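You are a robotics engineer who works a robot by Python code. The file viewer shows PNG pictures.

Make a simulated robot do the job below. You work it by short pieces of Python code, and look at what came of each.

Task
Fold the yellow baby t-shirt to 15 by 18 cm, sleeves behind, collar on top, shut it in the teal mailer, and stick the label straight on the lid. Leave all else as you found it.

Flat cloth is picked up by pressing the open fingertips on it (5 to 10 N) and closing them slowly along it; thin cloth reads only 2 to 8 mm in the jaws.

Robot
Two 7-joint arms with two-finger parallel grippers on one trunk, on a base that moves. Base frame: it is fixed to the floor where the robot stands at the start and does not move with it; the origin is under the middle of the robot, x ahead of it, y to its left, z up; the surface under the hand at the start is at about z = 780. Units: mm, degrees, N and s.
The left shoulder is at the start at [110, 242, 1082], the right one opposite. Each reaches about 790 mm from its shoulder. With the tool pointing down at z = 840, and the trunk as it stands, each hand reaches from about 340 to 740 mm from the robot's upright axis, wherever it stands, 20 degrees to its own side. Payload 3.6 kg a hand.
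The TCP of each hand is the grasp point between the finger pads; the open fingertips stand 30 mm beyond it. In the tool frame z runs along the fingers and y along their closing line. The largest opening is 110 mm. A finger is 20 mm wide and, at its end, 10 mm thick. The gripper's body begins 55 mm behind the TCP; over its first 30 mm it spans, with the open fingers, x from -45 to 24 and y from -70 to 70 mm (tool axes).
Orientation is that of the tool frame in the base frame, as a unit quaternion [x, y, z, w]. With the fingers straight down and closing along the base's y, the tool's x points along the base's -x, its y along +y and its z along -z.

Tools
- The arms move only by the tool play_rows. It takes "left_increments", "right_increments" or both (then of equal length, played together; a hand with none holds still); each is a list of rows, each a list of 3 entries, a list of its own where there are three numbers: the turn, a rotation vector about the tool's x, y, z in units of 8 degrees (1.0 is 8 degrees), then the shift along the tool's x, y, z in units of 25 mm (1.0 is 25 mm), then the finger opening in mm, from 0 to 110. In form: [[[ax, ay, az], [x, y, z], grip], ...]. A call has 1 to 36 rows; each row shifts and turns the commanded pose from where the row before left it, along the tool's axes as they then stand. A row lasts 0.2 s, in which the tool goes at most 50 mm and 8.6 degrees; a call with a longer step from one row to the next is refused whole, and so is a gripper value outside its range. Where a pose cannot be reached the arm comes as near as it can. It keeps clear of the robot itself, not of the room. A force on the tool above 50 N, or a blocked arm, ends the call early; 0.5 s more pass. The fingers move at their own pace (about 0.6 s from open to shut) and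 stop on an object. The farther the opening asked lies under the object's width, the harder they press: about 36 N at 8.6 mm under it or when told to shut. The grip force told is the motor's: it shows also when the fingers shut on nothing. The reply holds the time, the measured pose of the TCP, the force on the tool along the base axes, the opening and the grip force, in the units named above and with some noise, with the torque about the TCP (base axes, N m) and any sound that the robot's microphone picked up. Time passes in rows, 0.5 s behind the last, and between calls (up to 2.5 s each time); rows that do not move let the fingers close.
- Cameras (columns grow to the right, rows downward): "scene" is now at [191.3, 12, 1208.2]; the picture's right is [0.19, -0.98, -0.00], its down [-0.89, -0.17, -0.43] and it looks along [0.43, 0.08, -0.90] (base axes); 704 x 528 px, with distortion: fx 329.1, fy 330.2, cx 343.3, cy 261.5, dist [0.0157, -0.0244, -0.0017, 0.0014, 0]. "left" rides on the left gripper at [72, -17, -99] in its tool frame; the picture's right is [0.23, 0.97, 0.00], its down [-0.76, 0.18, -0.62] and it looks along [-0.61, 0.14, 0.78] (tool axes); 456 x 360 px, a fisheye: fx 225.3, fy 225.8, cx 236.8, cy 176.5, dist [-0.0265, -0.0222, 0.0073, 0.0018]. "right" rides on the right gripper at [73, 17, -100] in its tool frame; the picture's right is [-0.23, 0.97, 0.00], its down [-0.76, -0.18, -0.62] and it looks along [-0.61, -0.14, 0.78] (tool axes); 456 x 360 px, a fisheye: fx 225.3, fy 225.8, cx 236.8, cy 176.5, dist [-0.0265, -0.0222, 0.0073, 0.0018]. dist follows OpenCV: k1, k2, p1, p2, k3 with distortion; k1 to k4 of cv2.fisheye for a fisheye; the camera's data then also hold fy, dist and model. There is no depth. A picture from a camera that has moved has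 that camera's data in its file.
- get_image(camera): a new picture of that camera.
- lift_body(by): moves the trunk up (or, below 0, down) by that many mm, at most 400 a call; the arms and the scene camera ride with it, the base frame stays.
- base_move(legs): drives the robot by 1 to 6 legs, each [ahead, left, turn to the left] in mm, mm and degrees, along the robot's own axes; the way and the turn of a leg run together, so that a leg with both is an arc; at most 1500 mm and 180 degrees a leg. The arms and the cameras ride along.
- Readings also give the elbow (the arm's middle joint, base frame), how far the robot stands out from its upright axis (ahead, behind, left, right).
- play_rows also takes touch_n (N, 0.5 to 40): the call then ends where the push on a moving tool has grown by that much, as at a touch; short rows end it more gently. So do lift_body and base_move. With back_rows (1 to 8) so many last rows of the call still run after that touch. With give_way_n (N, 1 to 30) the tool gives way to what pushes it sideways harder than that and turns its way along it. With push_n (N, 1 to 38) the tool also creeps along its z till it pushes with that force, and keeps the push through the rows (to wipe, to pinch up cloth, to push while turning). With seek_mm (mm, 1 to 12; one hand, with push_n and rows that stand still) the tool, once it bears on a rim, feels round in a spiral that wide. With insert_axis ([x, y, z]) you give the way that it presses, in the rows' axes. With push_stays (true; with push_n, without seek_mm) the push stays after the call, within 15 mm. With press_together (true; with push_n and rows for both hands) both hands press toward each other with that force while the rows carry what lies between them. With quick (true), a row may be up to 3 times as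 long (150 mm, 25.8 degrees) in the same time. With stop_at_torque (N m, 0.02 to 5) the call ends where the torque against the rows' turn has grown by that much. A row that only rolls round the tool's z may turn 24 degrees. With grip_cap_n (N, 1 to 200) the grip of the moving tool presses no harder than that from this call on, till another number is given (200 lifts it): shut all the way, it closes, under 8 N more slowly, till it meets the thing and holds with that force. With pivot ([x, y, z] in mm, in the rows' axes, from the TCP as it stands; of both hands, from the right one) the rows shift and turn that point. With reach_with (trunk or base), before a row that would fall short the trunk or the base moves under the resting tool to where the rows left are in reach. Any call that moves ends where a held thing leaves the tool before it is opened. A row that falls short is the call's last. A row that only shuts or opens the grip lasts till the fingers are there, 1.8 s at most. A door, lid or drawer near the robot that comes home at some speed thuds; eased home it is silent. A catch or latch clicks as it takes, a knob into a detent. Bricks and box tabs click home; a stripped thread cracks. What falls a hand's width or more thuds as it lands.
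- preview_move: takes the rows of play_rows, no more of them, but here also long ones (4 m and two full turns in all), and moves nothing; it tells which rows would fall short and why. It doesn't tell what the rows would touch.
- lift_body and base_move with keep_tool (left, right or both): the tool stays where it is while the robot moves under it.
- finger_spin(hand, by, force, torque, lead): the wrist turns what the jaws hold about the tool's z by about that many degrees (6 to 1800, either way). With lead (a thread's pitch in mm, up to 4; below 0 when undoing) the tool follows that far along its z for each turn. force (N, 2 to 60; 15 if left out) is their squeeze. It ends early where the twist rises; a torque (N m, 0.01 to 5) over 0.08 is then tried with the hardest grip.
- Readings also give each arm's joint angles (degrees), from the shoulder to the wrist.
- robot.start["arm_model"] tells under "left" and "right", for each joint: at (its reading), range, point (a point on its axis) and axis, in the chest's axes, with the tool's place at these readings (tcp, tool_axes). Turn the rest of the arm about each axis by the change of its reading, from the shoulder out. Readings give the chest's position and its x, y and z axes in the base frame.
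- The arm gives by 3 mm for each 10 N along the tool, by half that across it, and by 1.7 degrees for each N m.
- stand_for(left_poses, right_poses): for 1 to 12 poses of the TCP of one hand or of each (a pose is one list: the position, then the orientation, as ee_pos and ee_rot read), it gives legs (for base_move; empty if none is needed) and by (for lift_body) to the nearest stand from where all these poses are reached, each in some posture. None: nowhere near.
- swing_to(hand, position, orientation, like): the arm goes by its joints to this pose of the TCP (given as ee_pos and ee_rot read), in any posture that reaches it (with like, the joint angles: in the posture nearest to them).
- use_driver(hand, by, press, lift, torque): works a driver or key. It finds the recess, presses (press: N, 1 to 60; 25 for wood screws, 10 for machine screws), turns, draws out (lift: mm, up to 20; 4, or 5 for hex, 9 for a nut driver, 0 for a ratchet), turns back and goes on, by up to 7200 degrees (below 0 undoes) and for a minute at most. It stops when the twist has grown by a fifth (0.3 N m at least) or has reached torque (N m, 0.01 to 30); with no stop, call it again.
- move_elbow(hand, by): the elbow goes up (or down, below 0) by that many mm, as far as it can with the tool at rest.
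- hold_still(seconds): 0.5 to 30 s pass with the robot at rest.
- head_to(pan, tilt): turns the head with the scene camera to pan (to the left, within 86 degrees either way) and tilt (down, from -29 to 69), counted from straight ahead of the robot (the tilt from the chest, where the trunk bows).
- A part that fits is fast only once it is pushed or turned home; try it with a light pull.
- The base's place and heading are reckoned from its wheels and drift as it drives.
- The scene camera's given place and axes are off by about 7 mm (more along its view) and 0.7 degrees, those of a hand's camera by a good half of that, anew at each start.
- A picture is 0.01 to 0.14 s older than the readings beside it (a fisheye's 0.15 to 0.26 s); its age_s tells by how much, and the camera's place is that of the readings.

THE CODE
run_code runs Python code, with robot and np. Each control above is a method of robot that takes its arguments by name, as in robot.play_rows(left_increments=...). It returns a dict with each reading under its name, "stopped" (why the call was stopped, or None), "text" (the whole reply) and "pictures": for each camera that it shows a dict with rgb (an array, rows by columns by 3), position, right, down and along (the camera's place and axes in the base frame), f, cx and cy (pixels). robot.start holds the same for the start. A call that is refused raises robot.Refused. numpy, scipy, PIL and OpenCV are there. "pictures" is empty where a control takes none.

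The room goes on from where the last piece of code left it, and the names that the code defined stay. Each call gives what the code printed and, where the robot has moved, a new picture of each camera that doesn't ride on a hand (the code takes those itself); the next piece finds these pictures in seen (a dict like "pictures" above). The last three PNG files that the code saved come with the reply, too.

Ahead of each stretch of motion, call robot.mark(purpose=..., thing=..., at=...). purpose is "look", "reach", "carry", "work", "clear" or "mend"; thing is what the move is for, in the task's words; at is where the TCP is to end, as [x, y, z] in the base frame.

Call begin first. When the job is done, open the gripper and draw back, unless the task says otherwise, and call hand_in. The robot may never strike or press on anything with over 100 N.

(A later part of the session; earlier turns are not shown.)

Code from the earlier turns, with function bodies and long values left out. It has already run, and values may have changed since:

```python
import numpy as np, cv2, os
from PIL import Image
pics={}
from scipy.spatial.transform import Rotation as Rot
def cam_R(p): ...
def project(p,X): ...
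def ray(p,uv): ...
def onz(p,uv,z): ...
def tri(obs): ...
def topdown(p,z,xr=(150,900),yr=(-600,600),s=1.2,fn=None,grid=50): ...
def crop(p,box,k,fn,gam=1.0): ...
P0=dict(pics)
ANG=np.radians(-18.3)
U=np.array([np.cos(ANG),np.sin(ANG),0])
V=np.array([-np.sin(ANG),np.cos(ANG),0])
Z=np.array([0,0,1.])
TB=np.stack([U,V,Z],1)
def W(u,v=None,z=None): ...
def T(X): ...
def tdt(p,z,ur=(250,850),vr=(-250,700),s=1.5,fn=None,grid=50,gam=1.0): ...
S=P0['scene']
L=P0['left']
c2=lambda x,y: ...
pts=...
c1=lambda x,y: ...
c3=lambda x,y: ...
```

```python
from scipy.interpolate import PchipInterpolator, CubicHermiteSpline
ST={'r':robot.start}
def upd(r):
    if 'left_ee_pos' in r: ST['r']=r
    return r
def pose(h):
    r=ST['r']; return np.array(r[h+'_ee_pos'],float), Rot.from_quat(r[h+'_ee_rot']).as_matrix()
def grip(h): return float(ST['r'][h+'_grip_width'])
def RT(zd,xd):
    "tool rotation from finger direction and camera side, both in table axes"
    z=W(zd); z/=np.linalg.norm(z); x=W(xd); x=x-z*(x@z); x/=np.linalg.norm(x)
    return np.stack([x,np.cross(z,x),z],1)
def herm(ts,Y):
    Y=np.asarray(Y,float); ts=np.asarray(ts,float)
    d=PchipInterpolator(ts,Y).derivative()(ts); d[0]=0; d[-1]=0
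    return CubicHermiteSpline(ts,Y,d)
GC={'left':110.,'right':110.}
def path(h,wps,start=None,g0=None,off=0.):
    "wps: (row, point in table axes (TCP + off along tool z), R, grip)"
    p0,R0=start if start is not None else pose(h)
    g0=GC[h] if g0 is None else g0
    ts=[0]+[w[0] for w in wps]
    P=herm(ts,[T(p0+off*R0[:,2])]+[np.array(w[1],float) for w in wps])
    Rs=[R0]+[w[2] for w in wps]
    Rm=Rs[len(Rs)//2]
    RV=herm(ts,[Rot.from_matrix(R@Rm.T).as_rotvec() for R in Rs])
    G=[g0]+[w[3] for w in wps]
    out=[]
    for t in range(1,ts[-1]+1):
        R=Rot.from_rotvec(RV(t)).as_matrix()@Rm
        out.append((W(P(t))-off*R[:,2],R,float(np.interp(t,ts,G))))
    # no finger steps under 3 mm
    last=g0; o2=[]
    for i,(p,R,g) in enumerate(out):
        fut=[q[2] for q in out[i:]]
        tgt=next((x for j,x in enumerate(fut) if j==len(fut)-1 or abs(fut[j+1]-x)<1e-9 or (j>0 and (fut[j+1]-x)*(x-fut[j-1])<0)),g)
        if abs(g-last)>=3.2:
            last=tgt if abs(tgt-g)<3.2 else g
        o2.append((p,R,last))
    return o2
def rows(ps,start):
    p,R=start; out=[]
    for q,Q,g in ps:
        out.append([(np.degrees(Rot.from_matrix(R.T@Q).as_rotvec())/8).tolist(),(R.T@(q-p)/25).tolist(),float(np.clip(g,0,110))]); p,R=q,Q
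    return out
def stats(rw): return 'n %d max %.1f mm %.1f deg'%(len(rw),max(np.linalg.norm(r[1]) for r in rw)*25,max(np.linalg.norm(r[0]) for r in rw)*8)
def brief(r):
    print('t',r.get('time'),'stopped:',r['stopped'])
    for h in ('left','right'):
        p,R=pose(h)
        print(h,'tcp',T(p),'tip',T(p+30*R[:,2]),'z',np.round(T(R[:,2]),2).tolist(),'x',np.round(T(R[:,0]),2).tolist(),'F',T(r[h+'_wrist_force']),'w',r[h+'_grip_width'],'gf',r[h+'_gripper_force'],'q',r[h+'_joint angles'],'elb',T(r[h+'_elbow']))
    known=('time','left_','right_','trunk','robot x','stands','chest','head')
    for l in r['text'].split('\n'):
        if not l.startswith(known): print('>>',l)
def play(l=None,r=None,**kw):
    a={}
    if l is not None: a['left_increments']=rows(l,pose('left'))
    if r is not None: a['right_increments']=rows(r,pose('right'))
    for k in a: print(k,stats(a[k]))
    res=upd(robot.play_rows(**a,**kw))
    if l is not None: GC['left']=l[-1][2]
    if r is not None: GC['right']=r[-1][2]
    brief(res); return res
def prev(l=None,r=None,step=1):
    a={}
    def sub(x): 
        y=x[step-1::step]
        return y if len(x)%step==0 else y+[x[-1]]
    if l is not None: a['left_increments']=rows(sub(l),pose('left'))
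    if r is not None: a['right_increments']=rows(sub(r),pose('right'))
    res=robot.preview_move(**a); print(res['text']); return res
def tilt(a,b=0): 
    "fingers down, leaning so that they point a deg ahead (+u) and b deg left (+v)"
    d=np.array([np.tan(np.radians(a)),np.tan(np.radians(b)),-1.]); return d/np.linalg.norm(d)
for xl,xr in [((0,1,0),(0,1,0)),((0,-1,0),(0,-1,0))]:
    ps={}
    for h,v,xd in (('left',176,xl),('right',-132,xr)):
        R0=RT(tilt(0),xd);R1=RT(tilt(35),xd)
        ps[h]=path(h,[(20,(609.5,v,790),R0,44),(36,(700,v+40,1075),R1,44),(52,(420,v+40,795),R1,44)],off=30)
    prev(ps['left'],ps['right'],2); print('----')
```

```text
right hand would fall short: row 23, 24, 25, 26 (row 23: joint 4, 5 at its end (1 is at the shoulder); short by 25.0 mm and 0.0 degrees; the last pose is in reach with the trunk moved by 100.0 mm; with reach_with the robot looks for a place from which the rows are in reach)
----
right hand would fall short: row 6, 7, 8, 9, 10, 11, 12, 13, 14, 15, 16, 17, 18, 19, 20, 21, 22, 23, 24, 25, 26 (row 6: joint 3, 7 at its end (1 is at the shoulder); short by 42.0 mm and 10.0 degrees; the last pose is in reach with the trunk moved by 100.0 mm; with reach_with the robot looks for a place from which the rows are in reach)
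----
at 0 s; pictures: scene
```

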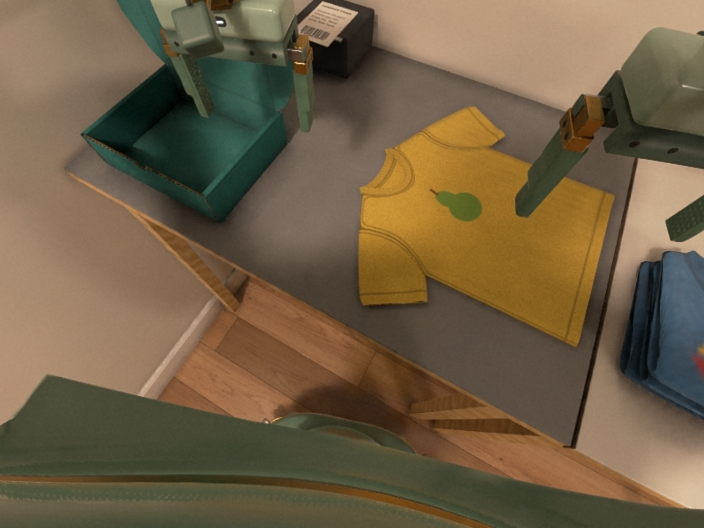

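```python
AM=robot.start['arm_model']
def chest(r=None):
    r=r or ST['r']; return np.array(r['chest position'],float), np.array(r['chest axes'],float).T
def fk(h,q,ch=None):
    m=AM[h]; c,C=ch if ch is not None else chest()
    R=np.eye(3);t=np.zeros(3);pts=[];axs=[]
    for i in range(7):
        a=np.array(m['axis'][i]);a=a/np.linalg.norm(a);p=np.array(m['point'][i])
        pts.append(c+C@(R@p+t));axs.append(C@R@a)
        Ri=Rot.from_rotvec(a*np.radians(q[i]-m['at'][i])).as_matrix()
        t=R@(p-Ri@p)+t;R=R@Ri
    return c+C@(R@np.array(m['tcp'])+t),C@R@np.array(m['tool_axes']).T,np.array(pts),np.array(axs)
for h in('left','right'):
    p,R,pts,_=fk(h,ST['r'][h+'_joint angles']);print(p,pose(h)[0],np.abs(R-pose(h)[1]).max(),pts[3])
for te,ue in [(25,430),(20,430),(15,420)]:
    ps={}
    for h,v,xd in (('left',176,(0,1,0)),('right',-132,(0,1,0))):
        R0=RT(tilt(0),xd);R1=RT(tilt(35),xd);R2=RT(tilt(te),xd)
        ps[h]=path(h,[(20,(609.5,v,790),R0,44),(36,(720,v+50,1080),R1,44),(52,(ue,v+50,790),R2,44)],off=30)
    prev(ps['left'],ps['right'],2); print('----')
```

```text
[489.9 175.3 958.7] [490.2 175.5 957.7] 0.001524929711536829 [ 358.7  429.8 1112. ]
[ 375.7 -165.3 1009.5] [ 376.2 -165.8 1009. ] 0.0012660019232124693 [ 339.1 -446.6 1141.8]
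right hand would fall short: row 24, 25, 26 (row 24: joint 4, 5 at its end (1 is at the shoulder); short by 22.0 mm and 0.0 degrees; the last pose is in reach with the trunk moved by 50.0 mm; with reach_with the robot looks for a place from which the rows are in reach)
----
right hand would fall short: row 25, 26 (row 25: joint 4, 5 at its end (1 is at the shoulder); short by 42.0 mm and 1.0 degrees; the last pose is in reach with the trunk moved by 50.0 mm; with reach_with the robot looks for a place from which the rows are in reach)
----
right hand would fall short: row 25, 26 (row 25: joint 4 at its end (1 is at the shoulder); short by 28.0 mm and 1.0 degrees; the last pose is in reach with the trunk moved by 50.0 mm; with reach_with the robot looks for a place from which the rows are in reach)
----
at 0 s; pictures: scene
```

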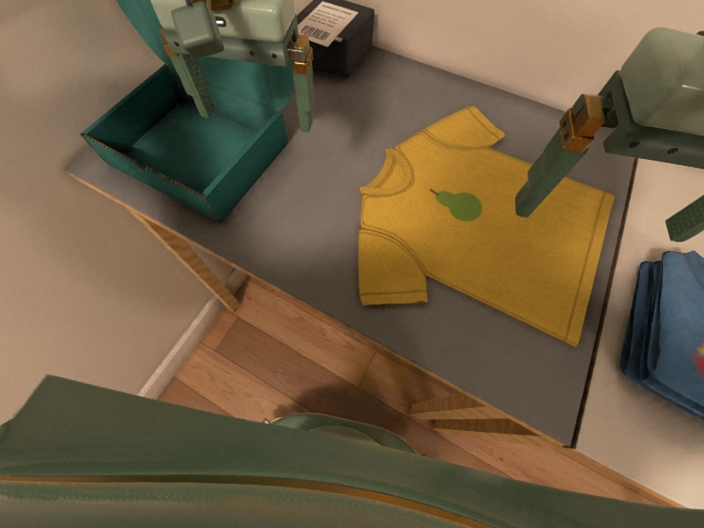

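```python
robot.mark(purpose="reach",thing="yellow baby t-shirt",at=W(609,176,812).tolist())
r=upd(robot.base_move(legs=[[0,50,-18.4]])); brief(r); print(r['robot x, y, heading'],r['chest position'],r['chest axes'],r['stands out'])
def snap(cams=('scene','left','right')):
    return {c:robot.get_image(camera=c)['pictures'][c] for c in cams}
def save(p,fn,k=2,gam=1.0): crop(p,(0,0,p['rgb'].shape[1],p['rgb'].shape[0]),k,fn,gam)
P1=snap()
tdt(P1['scene'],782,(280,800),(-220,280),2,'a.png');tdt(P1['right'],782,(280,800),(-220,280),2,'b.png',gam=0.7);tdt(P1['left'],782,(280,800),(-120,380),2,'c.png',gam=0.7)
```

```text
t 1.4 stopped: None
left tcp [483.1 224.7 957.6] tip [483.1 224.9 927.6] z [0.0, 0.01, -1.0] x [-1.0, -0.0, -0.0] F [0.1 0.  0.3] w 109.9 gf 0.0 q [110.9, 42.2, -85.6, 110.3, 137.9, -119.5, 109.5] elb [ 351.6  478.6 1112.1]
right tcp [ 368.1 -116.5 1009.1] tip [ 368.2 -116.5  979.1] z [0.0, 0.0, -1.0] x [-1.0, -0.0, -0.0] F [ 0.4  0.3 -0.1] w 109.9 gf 0.1 q [117.7, 46.2, -78.2, 131.6, -111.9, 123.6, -135.2] elb [ 329.4 -397.6 1141.8]
[10.5, 50.7, -18.3] [95.2, 21.6, 1086.7] [[0.9181, -0.3059, -0.2521], [0.3161, 0.9487, -0.0003], [0.2393, -0.0794, 0.9677]] [540.0, 300.0, 490.0, 510.0]
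at 1 s; pictures: scene, a.png, b.png, c.png
```

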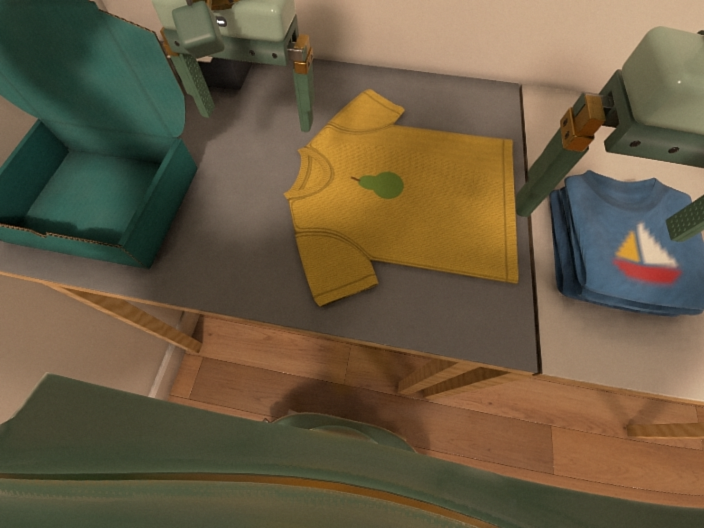

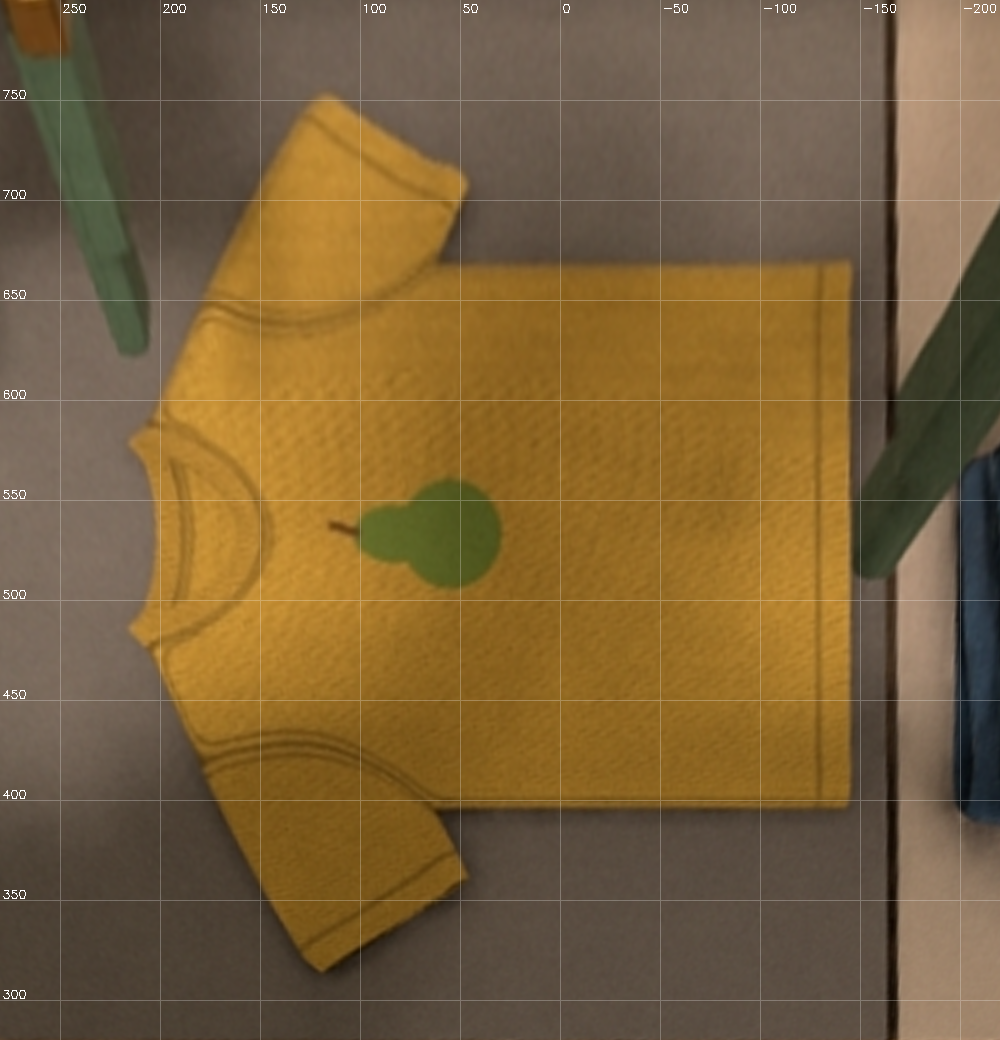

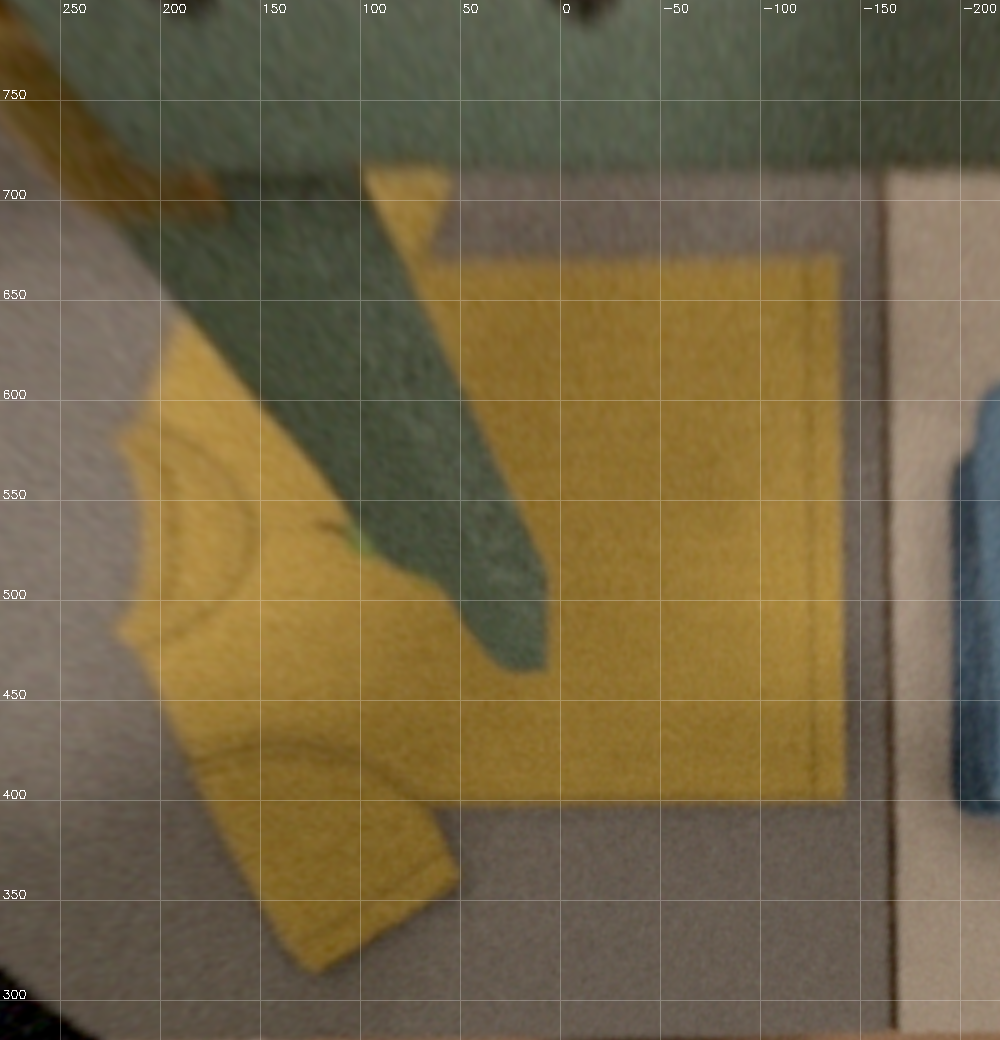

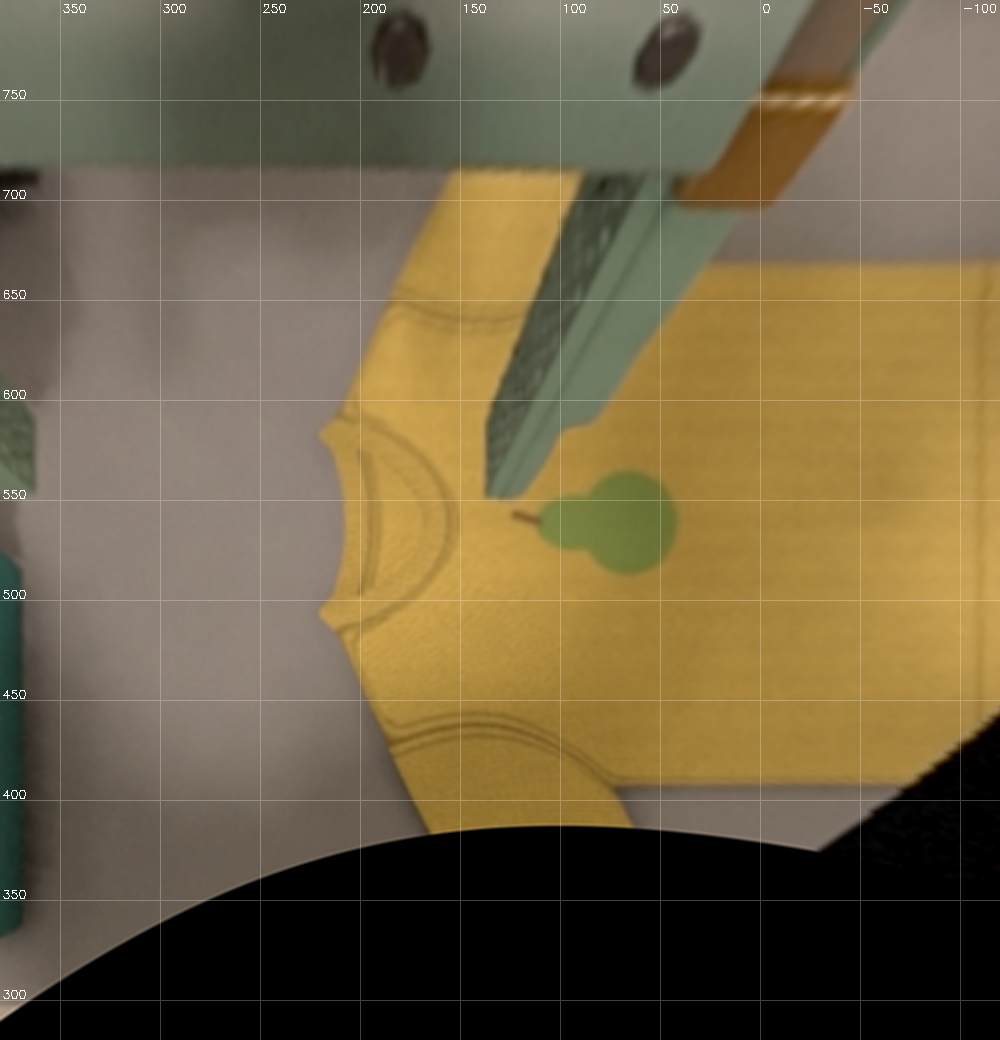

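```python
for xl,xr,te,ue in [((0,1,0),(0,1,0),30,420),((0,1,0),(0,1,0),20,410),((0,-1,0),(0,1,0),25,420)]:
    ps={}
    for h,v,xd in (('left',180,xl),('right',-128,xr)):
        R0=RT(tilt(0),xd);R1=RT(tilt(35),xd);R2=RT(tilt(te),xd)
        ps[h]=path(h,[(20,(611,v,780),R0,44),(36,(720,v+30,1085),R1,44),(52,(ue,v+30,785),R2,44)],off=30)
    prev(ps['left'],ps['right'],2); print('----')
crop(P1['scene'],(0,0,260,290),4,'c1.png',0.65)
```

```text
every row is in reach
----
every row is in reach
----
left hand would fall short: row 22, 23, 24, 25, 26 (row 22: joint 3, 7 at its end (1 is at the shoulder); short by 50.0 mm and 1.0 degrees; another posture of the arm reaches the last pose; with reach_with the robot looks for a place from which the rows are in reach)
----
at 1 s; pictures: scene, c1.png
```

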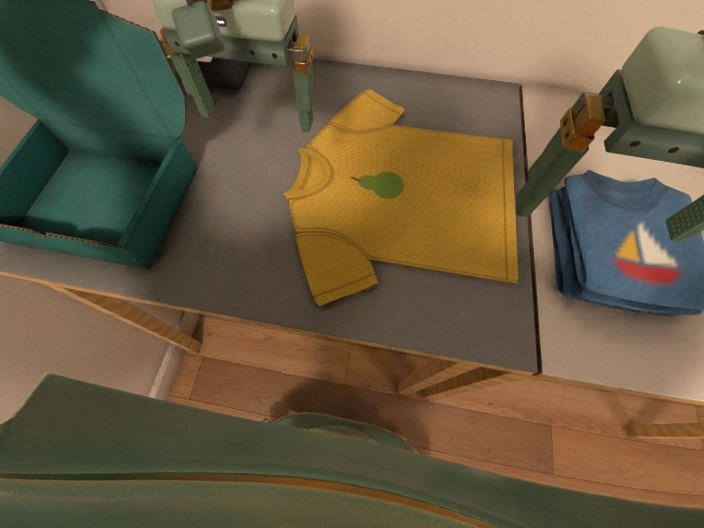

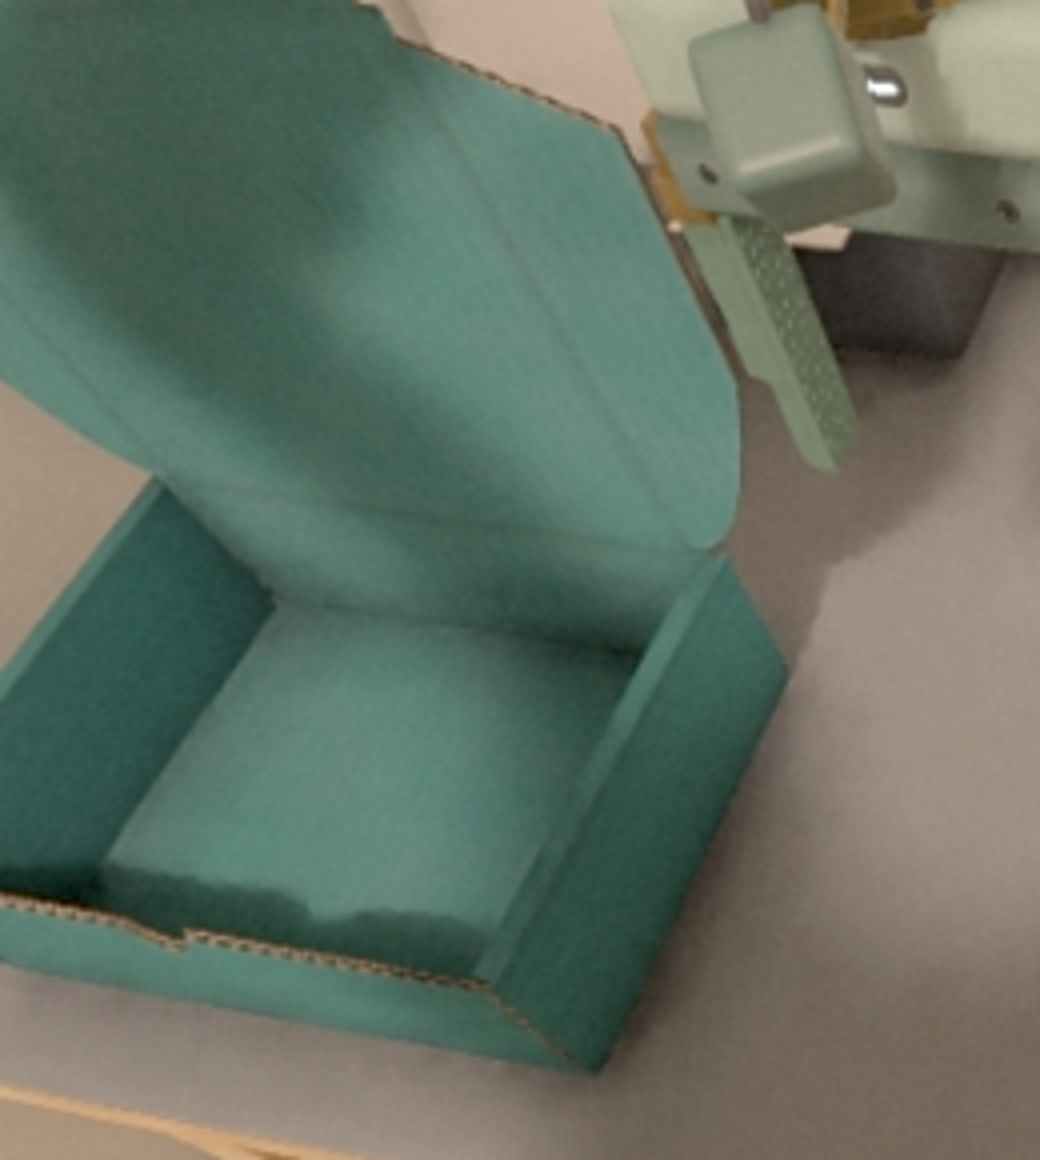

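```python
def onplane(p,uv,pt,n):
    d=ray(p,uv); n=W(n); t=((W(pt)-p['position'])@n)/(d@n); return T(p['position']+d*t[:,None])
S1=P1['scene']; q=lambda x,y:(x/4-0.5,y/4-0.5)
for n,a in [('FBR',(598,1075)),('BBR',(790,672)),('inBL',(277,598))]: print(n,T(onz(S1,q(*a),778)))
vr=T(onz(S1,q(598,1075),778))[0,1]
for n,a in [('FTR',(480,985)),('BTR',(722,556))]: print(n,onplane(S1,q(*a),(0,vr,0),(0,1,0)))
A=onplane(S1,q(690,545),(0,vr+13,0),(0,1,0))[0];B=onplane(S1,q(400,45),(0,vr+13,0),(0,1,0))[0]
print(A,B,np.linalg.norm(B-A),np.degrees(np.arctan2(B[2]-A[2],B[0]-A[0])))
nl=np.cross(B-A,(0,1,0));nl/=np.linalg.norm(nl)
for a in [(615,128),(738,385),(738,500),(170,480),(380,8)]: print(a,onplane(S1,q(*a),A,nl))
def ik(h,q0,p,R,ch=None,it=60):
    q=np.array(q0,float); rg=np.array(AM[h]['range'])
    for _ in range(it):
        pp,RR,pts,ax=fk(h,q,ch)
        e=np.r_[p-pp,200*Rot.from_matrix(R@RR.T).as_rotvec()]
        if np.linalg.norm(e)<0.2: break
        J=np.vstack([np.cross(ax,pp-pts).T,200*ax.T])
        n=np.linalg.norm(e); 
        if n>40: e*=40/n
        w=np.ones(7)
        for k in range(3):
            Jw=J*w
            dq=np.degrees(w*(Jw.T@np.linalg.solve(Jw@Jw.T+25*np.eye(6),e)))
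            hit=((q+dq<rg[:,0])|(q+dq>rg[:,1]))&(w>0)
            if not hit.any(): break
            w[hit]=0
        q=np.clip(q+dq,rg[:,0],rg[:,1])
    pp,RR,pts,ax=fk(h,q,ch)
    return q,np.linalg.norm(np.r_[p-pp,200*Rot.from_matrix(R@RR.T).as_rotvec()]),pts
def track(h,ps,q0=None,ch=None,every=4,show=True):
    q=ST['r'][h+'_joint angles'] if q0 is None else q0; out=[]
    for i,(p,R,g) in enumerate(ps):
        q,e,pts=ik(h,q,p,R,ch); out.append((q,e,pts))
        if show and (i%every==every-1 or i==len(ps)-1): print(i+1,np.round(q),'err %.1f'%e,'elb',np.round(T(pts[3])),'wr',np.round(T(pts[5])))
    return out
h='left';xd=(0,1,0);v=180
R0=RT(tilt(0),xd);R1=RT(tilt(35),xd);R2=RT(tilt(25),xd)
o=track(h,path(h,[(20,(611,v,780),R0,44),(36,(720,v+20,1085),R1,44),(52,(415,v+20,785),R2,44)],off=30))
```

```text
FBR [[325.3 372.2 778. ]]
BBR [[513.3 372.9 778. ]]
inBL [[511.8 610.5 778. ]]
FTR [[324.5 372.2 846.8]]
BTR [[511.9 372.2 842.4]]
[513.8 385.2 843.6] [ 514.6  385.2 1014.1] 170.5262300737735 89.73293457310844
(615, 128) [[514.5 331.9 996.8]]
(738, 385) [[514.2 331.8 918.5]]
(738, 500) [[513.9 354.2 869.4]]
(170, 480) [[513.8 609.8 840.3]]
(380, 8) [[ 514.7  385.  1023.2]]
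4 [ 107.   41.  -84.  109.  135. -120.  100.] err 0.1 elb [ 359.  473. 1095.] wr [ 490.  217. 1132.]
8 [  97.   37.  -78.  104.  127. -122.   77.] err 0.0 elb [ 369.  455. 1055.] wr [ 510.  206. 1096.]
12 [  87.   31.  -72.   95.  118. -124.   45.] err 0.0 elb [ 376.  427. 1007.] wr [ 541.  194. 1052.]
16 [  81.   23.  -66.   82.  109. -124.   14.] err 0.0 elb [380. 391. 975.] wr [ 579.  185. 1015.]
20 [  80.   18.  -63.   69.  104. -123.   -4.] err 0.0 elb [387. 361. 970.] wr [ 611.  180. 1000.]
24 [  85.   17.  -61.   68.  102. -123.   -5.] err 0.0 elb [396. 357. 994.] wr [ 621.  183. 1047.]
28 [  94.   18.  -58.   71.  100. -124.   -4.] err 0.0 elb [ 405.  365. 1041.] wr [ 612.  190. 1142.]
32 [ 102.   17.  -55.   69.   96. -123.   -8.] err 0.0 elb [ 408.  362. 1087.] wr [ 599.  197. 1229.]
36 [ 106.   16.  -53.   67.   92. -121.  -11.] err 0.0 elb [ 408.  357. 1108.] wr [ 594.  200. 1265.]
40 [ 100.   24.  -56.   86.   98. -126.    3.] err 0.0 elb [ 398.  396. 1074.] wr [ 551.  200. 1222.]
44 [  89.   36.  -63.  116.  101. -127.   23.] err 0.0 elb [ 365.  454. 1023.] wr [ 458.  200. 1126.]
48 [  76.   42.  -72.  135.   91. -126.   37.] err 0.0 elb [327. 481. 970.] wr [ 364.  200. 1029.]
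52 [  68.   43.  -77.  141.   82. -126.   41.] err 0.0 elb [305. 486. 941.] wr [322. 200. 984.]
at 1 s; pictures: none, as the robot has not moved
```

```python
RV0=RT(tilt(0),(0,1,0))
robot.mark(purpose="reach",thing="yellow baby t-shirt",at=W(611,180,812).tolist())
l=path('left',[(18,(590,178,835),RV0,44)],off=30)
r_=path('right',[(18,(600,-128,835),RV0,44)],off=30)
print(stats(rows(l,pose('left'))),stats(rows(r_,pose('right'))))
l=path('left',[(20,(590,178,835),RV0,44)],off=30)
r_=path('right',[(20,(600,-128,835),RV0,44)],off=30)
res=play(l,r_)
P2=snap()
save(P2['scene'],'a.png');save(P2['left'],'b.png');save(P2['right'],'c.png')
```

```text
n 18 max 12.4 mm 7.5 deg n 18 max 22.7 mm 7.5 deg
left_increments n 20 max 11.1 mm 6.7 deg
right_increments n 20 max 20.4 mm 6.7 deg
t 6.5 stopped: None
left tcp [588.8 178.  865.6] tip [588.9 178.1 835.6] z [0.0, 0.0, -1.0] x [-0.0, 1.0, 0.0] F [ 0.3 -0.2 -0.1] w 43.9 gf 0.0 q [85.4, 21.3, -63.8, 79.4, 116.0, -131.6, 9.3] elb [390.3 379.8 994.9]
right tcp [ 599.7 -128.8  865.7] tip [ 599.7 -128.7  835.7] z [0.0, 0.0, -1.0] x [-0.0, 1.0, 0.0] F [1.4 0.7 3.7] w 43.9 gf 0.0 q [96.6, 30.0, -81.9, 78.6, -134.6, 113.0, -79.3] elb [ 384.2 -323.7 1046.9]
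>> left joints allow a turn about the tool's z of: [190.0, -200.0]
>> right joints allow a turn about the tool's z of: [260.0, -100.0]
at 6 s; pictures: scene, a.png, b.png, c.png
```

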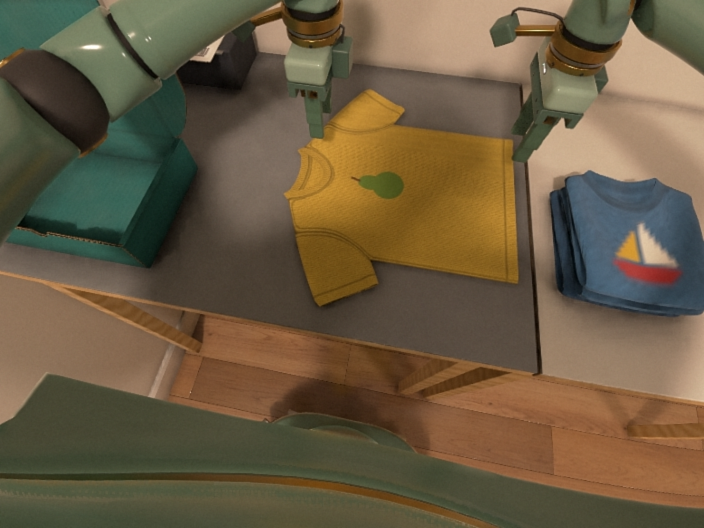

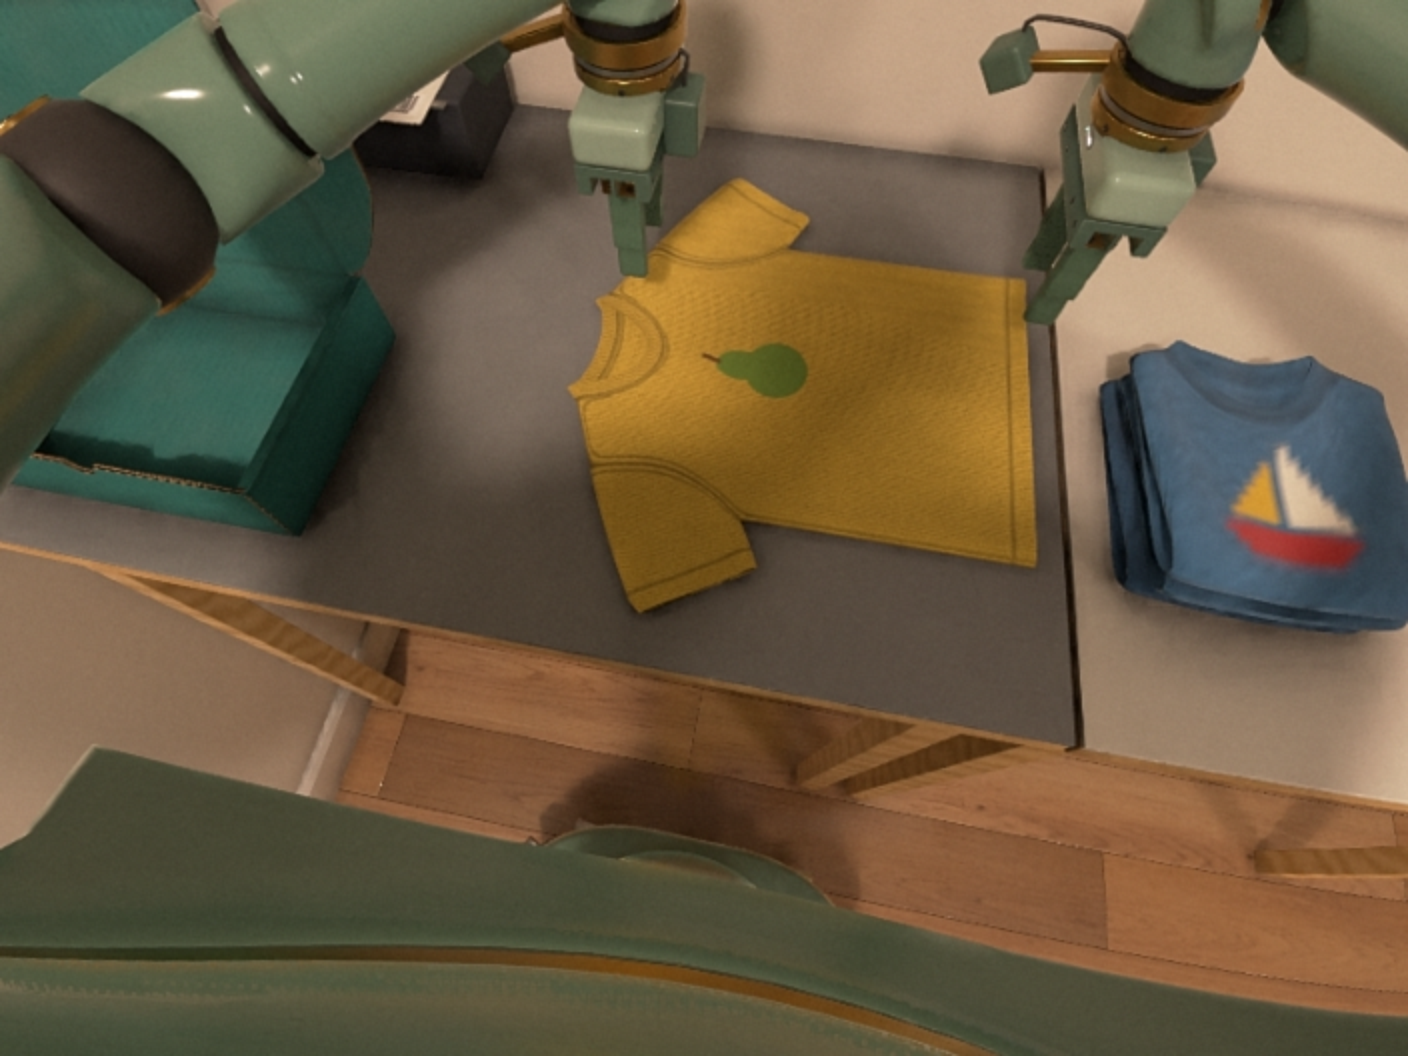

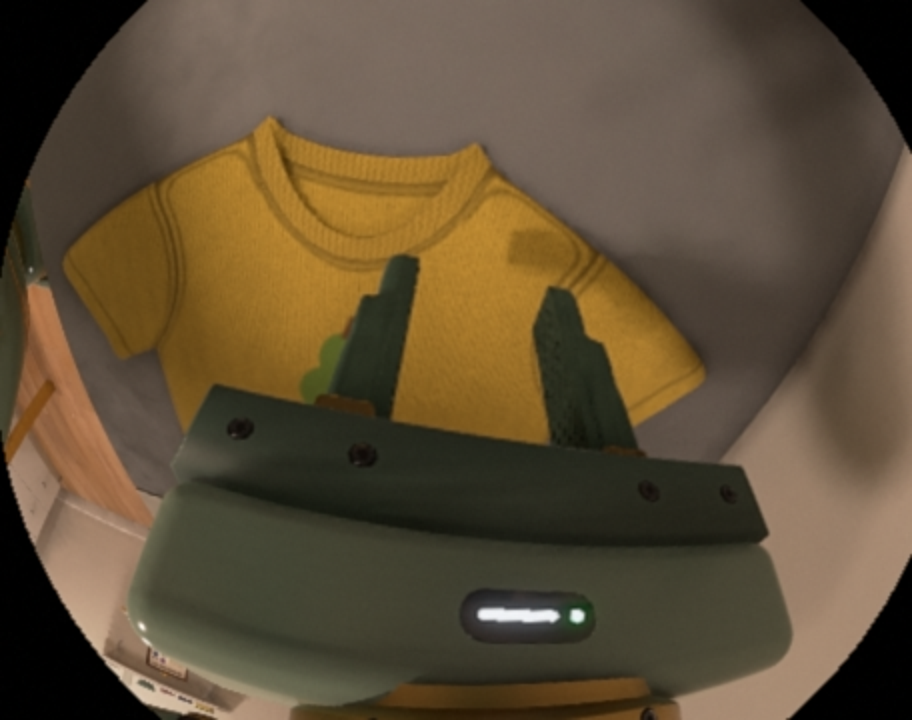

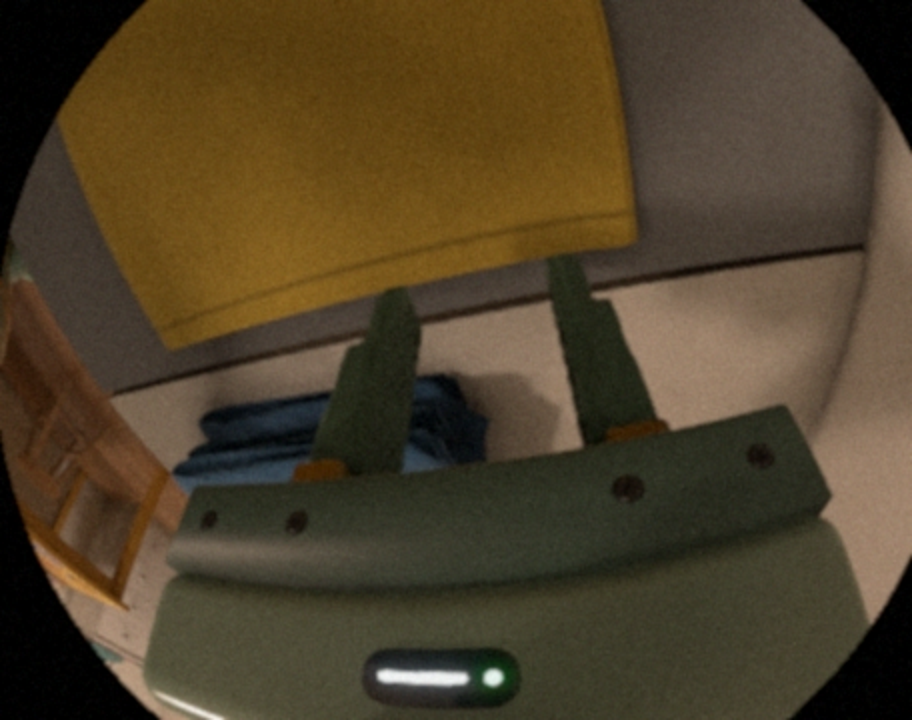

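```python
h2=lambda x,y:(x/2-0.5,y/2-0.5)
for z in (772,777,782):
    a=T(onz(P2['left'],[h2(272,117),h2(478,143),h2(64,262),h2(706,373),h2(598,252)],z)); b=T(onz(P2['right'],[h2(170,350),h2(637,243)],z))
    print(z,a[:,:2].tolist().__repr__()[:0],np.round(a[:,:2]).tolist(),np.round(b[:,:2]).tolist())
def segd(a,b,pts):
    d=b-a;t=np.clip((pts-a)@d/(d@d),0,1);return np.linalg.norm(a+t[:,None]*d-pts,axis=1).min()
lidpts=W(np.array([[514,v,z] for v in range(332,670,8) for z in range(850,1090,8) if (z<1000+ (v-332)*0.3 or 385<=v<=610)],float))
def swivel(S,E,Wr,a):
    n=(Wr-S)/np.linalg.norm(Wr-S); return S+Rot.from_rotvec(n*np.radians(a)).apply(E-S)
q,e,pts=ik('left',ST['r']['left_joint angles'],W(611,180,810),RV0)
for a in (0,10,20,30,40,50):
    E=swivel(pts[1],pts[3],pts[5],a); print(a,T(E),segd(E,pts[5],lidpts))
```

```text
772  [[490.0, 211.0], [583.0, 212.0], [320.0, 116.0], [753.0, 120.0], [651.0, 176.0]] [[385.0, -157.0], [675.0, -156.0]]
777  [[492.0, 212.0], [583.0, 213.0], [326.0, 119.0], [748.0, 123.0], [649.0, 178.0]] [[391.0, -154.0], [674.0, -153.0]]
782  [[494.0, 213.0], [582.0, 214.0], [333.0, 123.0], [744.0, 127.0], [647.0, 180.0]] [[397.0, -151.0], [672.0, -150.0]]
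0 [385.1 357.1 963.2] 59.76820320547863
10 [391.  367.5 985.7] 52.82584317655254
20 [ 396.3  373.8 1009.8] 49.318347392264826
30 [ 400.8  375.8 1034.8] 52.59441537523523
40 [ 404.3  373.4 1060. ] 61.40588765289162
50 [ 406.8  366.8 1084.4] 72.91457187200817
at 6 s; pictures: none, as the robot has not moved
```

```python
l=path('left',[(4,(612,174.5,805),RV0,44),(7,(613.5,174,786),RV0,44)],off=30)
r_=path('right',[(4,(612,-134.5,810),RV0,44),(7,(612.5,-135,794),RV0,44)],off=30)
res=play(l,r_)
def still(g,n): return [[[0,0,0],[0,0,0],g]]*n
res=upd(robot.play_rows(left_increments=still(44,7),right_increments=still(44,7),push_n=8)); brief(res)
P3=snap()
save(P3['left'],'b.png');save(P3['right'],'c.png')
```

```text
left_increments n 7 max 12.9 mm 0.1 deg
right_increments n 7 max 9.7 mm 0.1 deg
t 8.1 stopped: None
left tcp [614.1 173.7 816.2] tip [614.  173.7 786.2] z [-0.0, -0.0, -1.0] x [-0.0, 1.0, -0.0] F [0.6 0.3 0. ] w 43.9 gf 0.0 q [80.1, 15.5, -59.7, 67.9, 103.4, -125.7, -2.7] elb [388.7 350.8 968. ]
right tcp [ 611.9 -134.9  824. ] tip [ 611.8 -135.1  794. ] z [-0.0, -0.01, -1.0] x [-0.0, 1.0, -0.01] F [1.5 0.5 3.7] w 43.9 gf 0.1 q [92.8, 28.2, -82.6, 73.0, -135.1, 107.9, -80.4] elb [ 385.  -313.9 1027. ]
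>> left joints allow a turn about the tool's z of: [170.0, -180.0]
>> right joints allow a turn about the tool's z of: [260.0, -100.0]
t 9.7 stopped: None
left tcp [614.2 173.2 811.4] tip [614.1 173.2 781.4] z [-0.0, 0.0, -1.0] x [0.0, 1.0, 0.0] F [0.7 1.4 8.3] w 43.9 gf 0.0 q [79.6, 15.3, -59.6, 67.5, 102.4, -125.0, -3.4] elb [386.8 349.1 966. ]
right tcp [ 611.4 -135.   817.8] tip [ 611.4 -135.2  787.8] z [-0.0, -0.01, -1.0] x [-0.0, 1.0, -0.01] F [1.5 0.8 3.5] w 43.9 gf 0.2 q [92.1, 28.0, -82.6, 72.6, -135.2, 107.1, -80.2] elb [ 384.6 -313.2 1022.9]
>> left joints allow a turn about the tool's z of: [170.0, -180.0]
>> right joints allow a turn about the tool's z of: [260.0, -100.0]
at 10 s; pictures: scene, b.png, c.png
```

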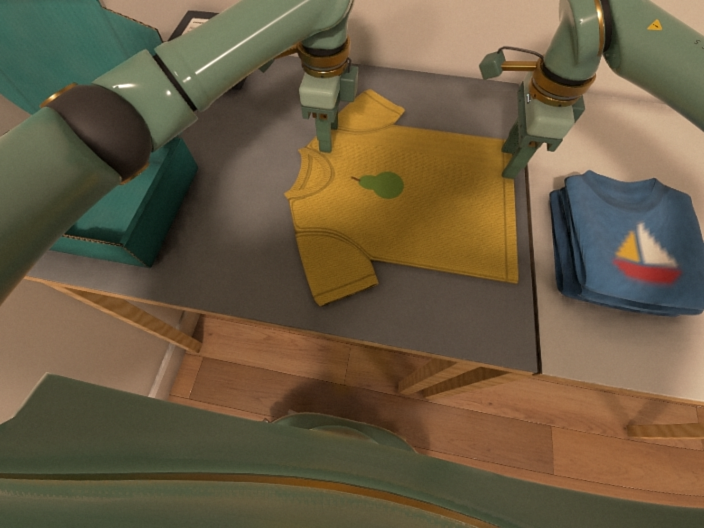

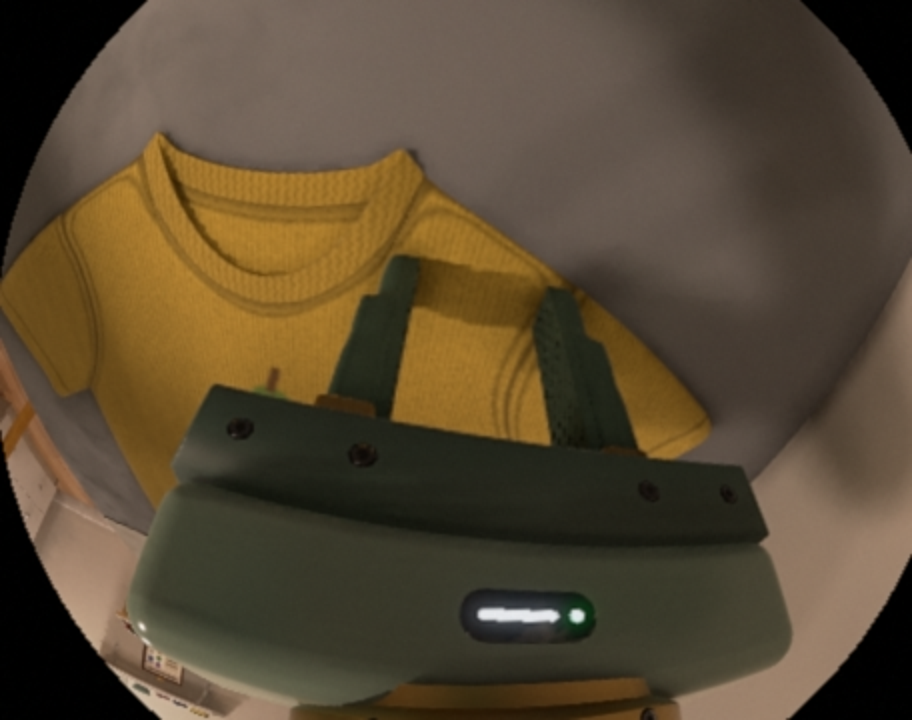

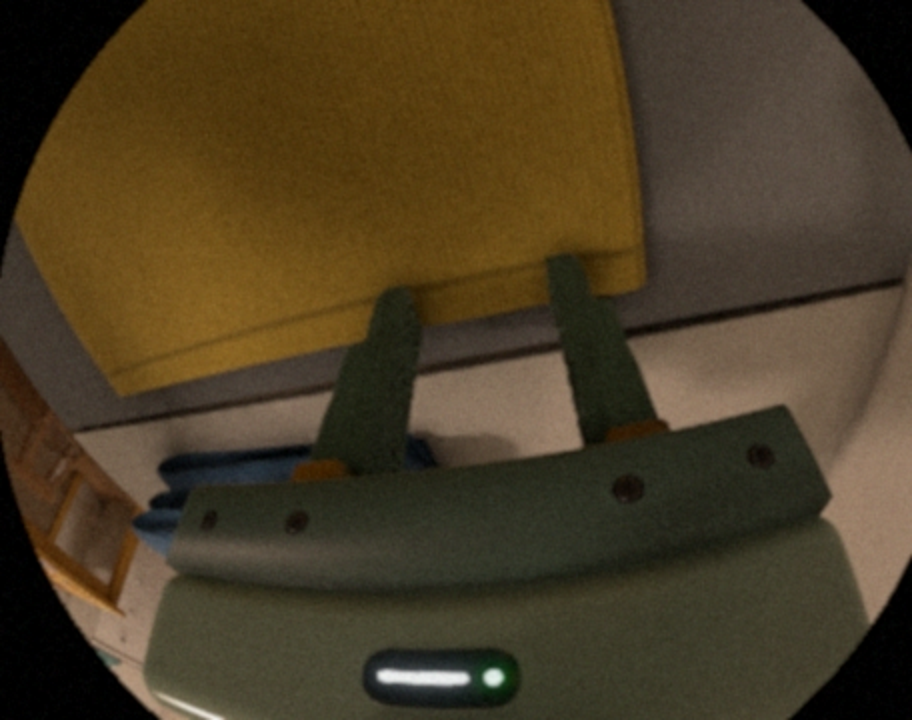

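```python
res=upd(robot.play_rows(right_increments=still(44,6),push_n=11)); brief(res)
P3=snap(('right',))
save(P3['right'],'c.png')
```

```text
t 11.1 stopped: None
left tcp [614.  173.2 811.4] tip [614.  173.2 781.4] z [0.0, 0.0, -1.0] x [0.0, 1.0, 0.0] F [2.1 0.7 7.3] w 43.9 gf 0.0 q [79.5, 15.3, -59.6, 67.4, 102.2, -124.9, -3.6] elb [386.9 349.2 965.1]
right tcp [ 611.6 -135.1  814.3] tip [ 611.5 -135.2  784.3] z [-0.0, -0.0, -1.0] x [-0.0, 1.0, -0.0] F [ 0.  -0.1 11.1] w 43.9 gf 0.0 q [91.7, 27.9, -82.7, 72.3, -135.2, 106.6, -80.0] elb [ 384.8 -313.  1020.9]
>> right joints allow a turn about the tool's z of: [260.0, -100.0]
at 11 s; pictures: scene, c.png
```

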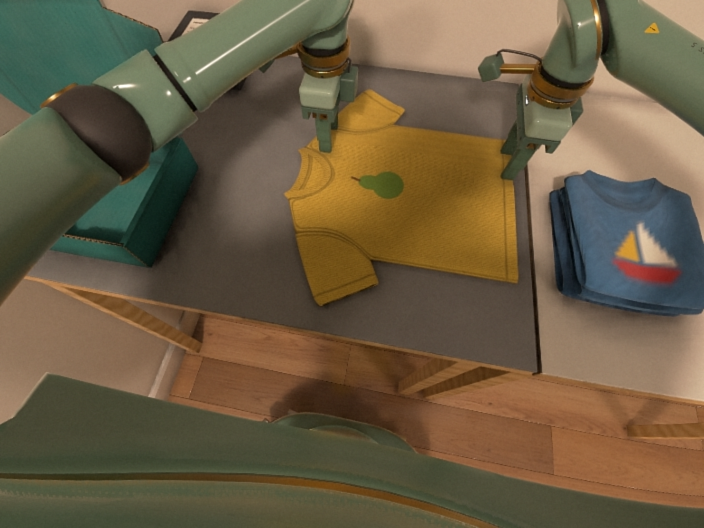

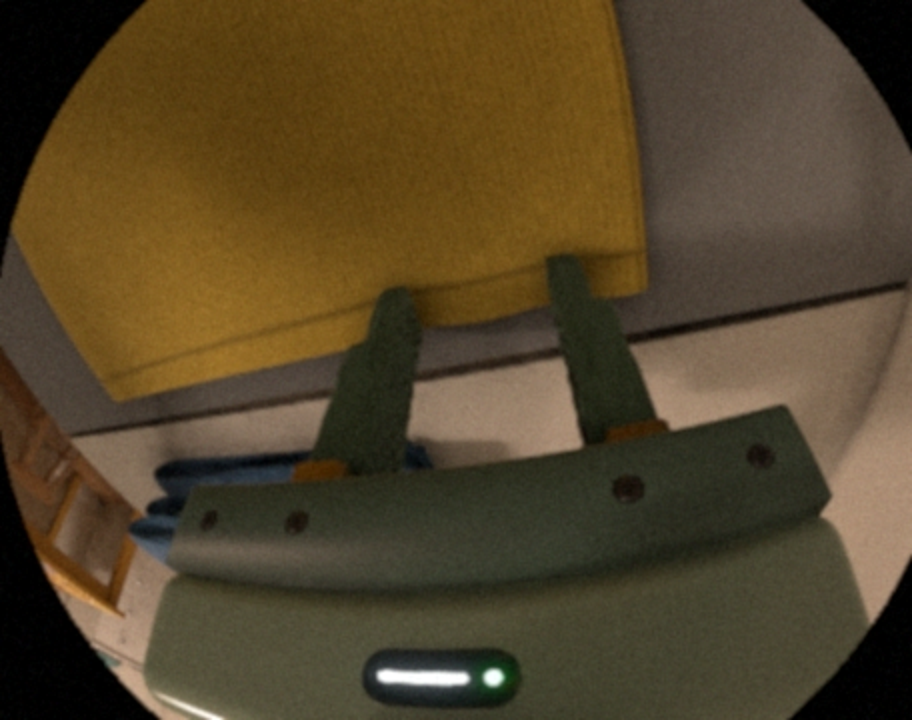

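```python
robot.mark(purpose="work",thing="yellow baby t-shirt",at=W(613,174,812).tolist())
def closing(g0,n=9): return [[[0,0,0],[0,0,0],float(g)] for g in np.linspace(g0,0,n+1)[1:]]+still(0,1)
res=upd(robot.play_rows(left_increments=closing(44),right_increments=closing(44))); GC.update(left=0.,right=0.); brief(res)
P4=snap()
save(P4['left'],'b.png');save(P4['right'],'c.png')
```

```text
t 19.5 stopped: None
left tcp [614.  173.5 811.6] tip [614.1 173.2 781.6] z [0.0, -0.01, -1.0] x [-0.0, 1.0, -0.01] F [ 1.  -1.1  6.4] w 3.7 gf 36.6 q [79.3, 15.6, -59.4, 67.9, 102.0, -124.4, -3.7] elb [386.4 351.  965. ]
right tcp [ 612.  -134.8  814.4] tip [ 611.9 -134.9  784.4] z [-0.0, -0.0, -1.0] x [-0.0, 1.0, -0.0] F [ 0.8  2.  10.3] w 6.2 gf 3.5 q [91.8, 27.8, -82.7, 72.0, -135.0, 106.6, -80.2] elb [ 384.5 -312.2 1021.9]
>> left joints allow a turn about the tool's z of: [170.0, -180.0]
>> right joints allow a turn about the tool's z of: [260.0, -100.0]
at 20 s; pictures: scene, b.png, c.png
```

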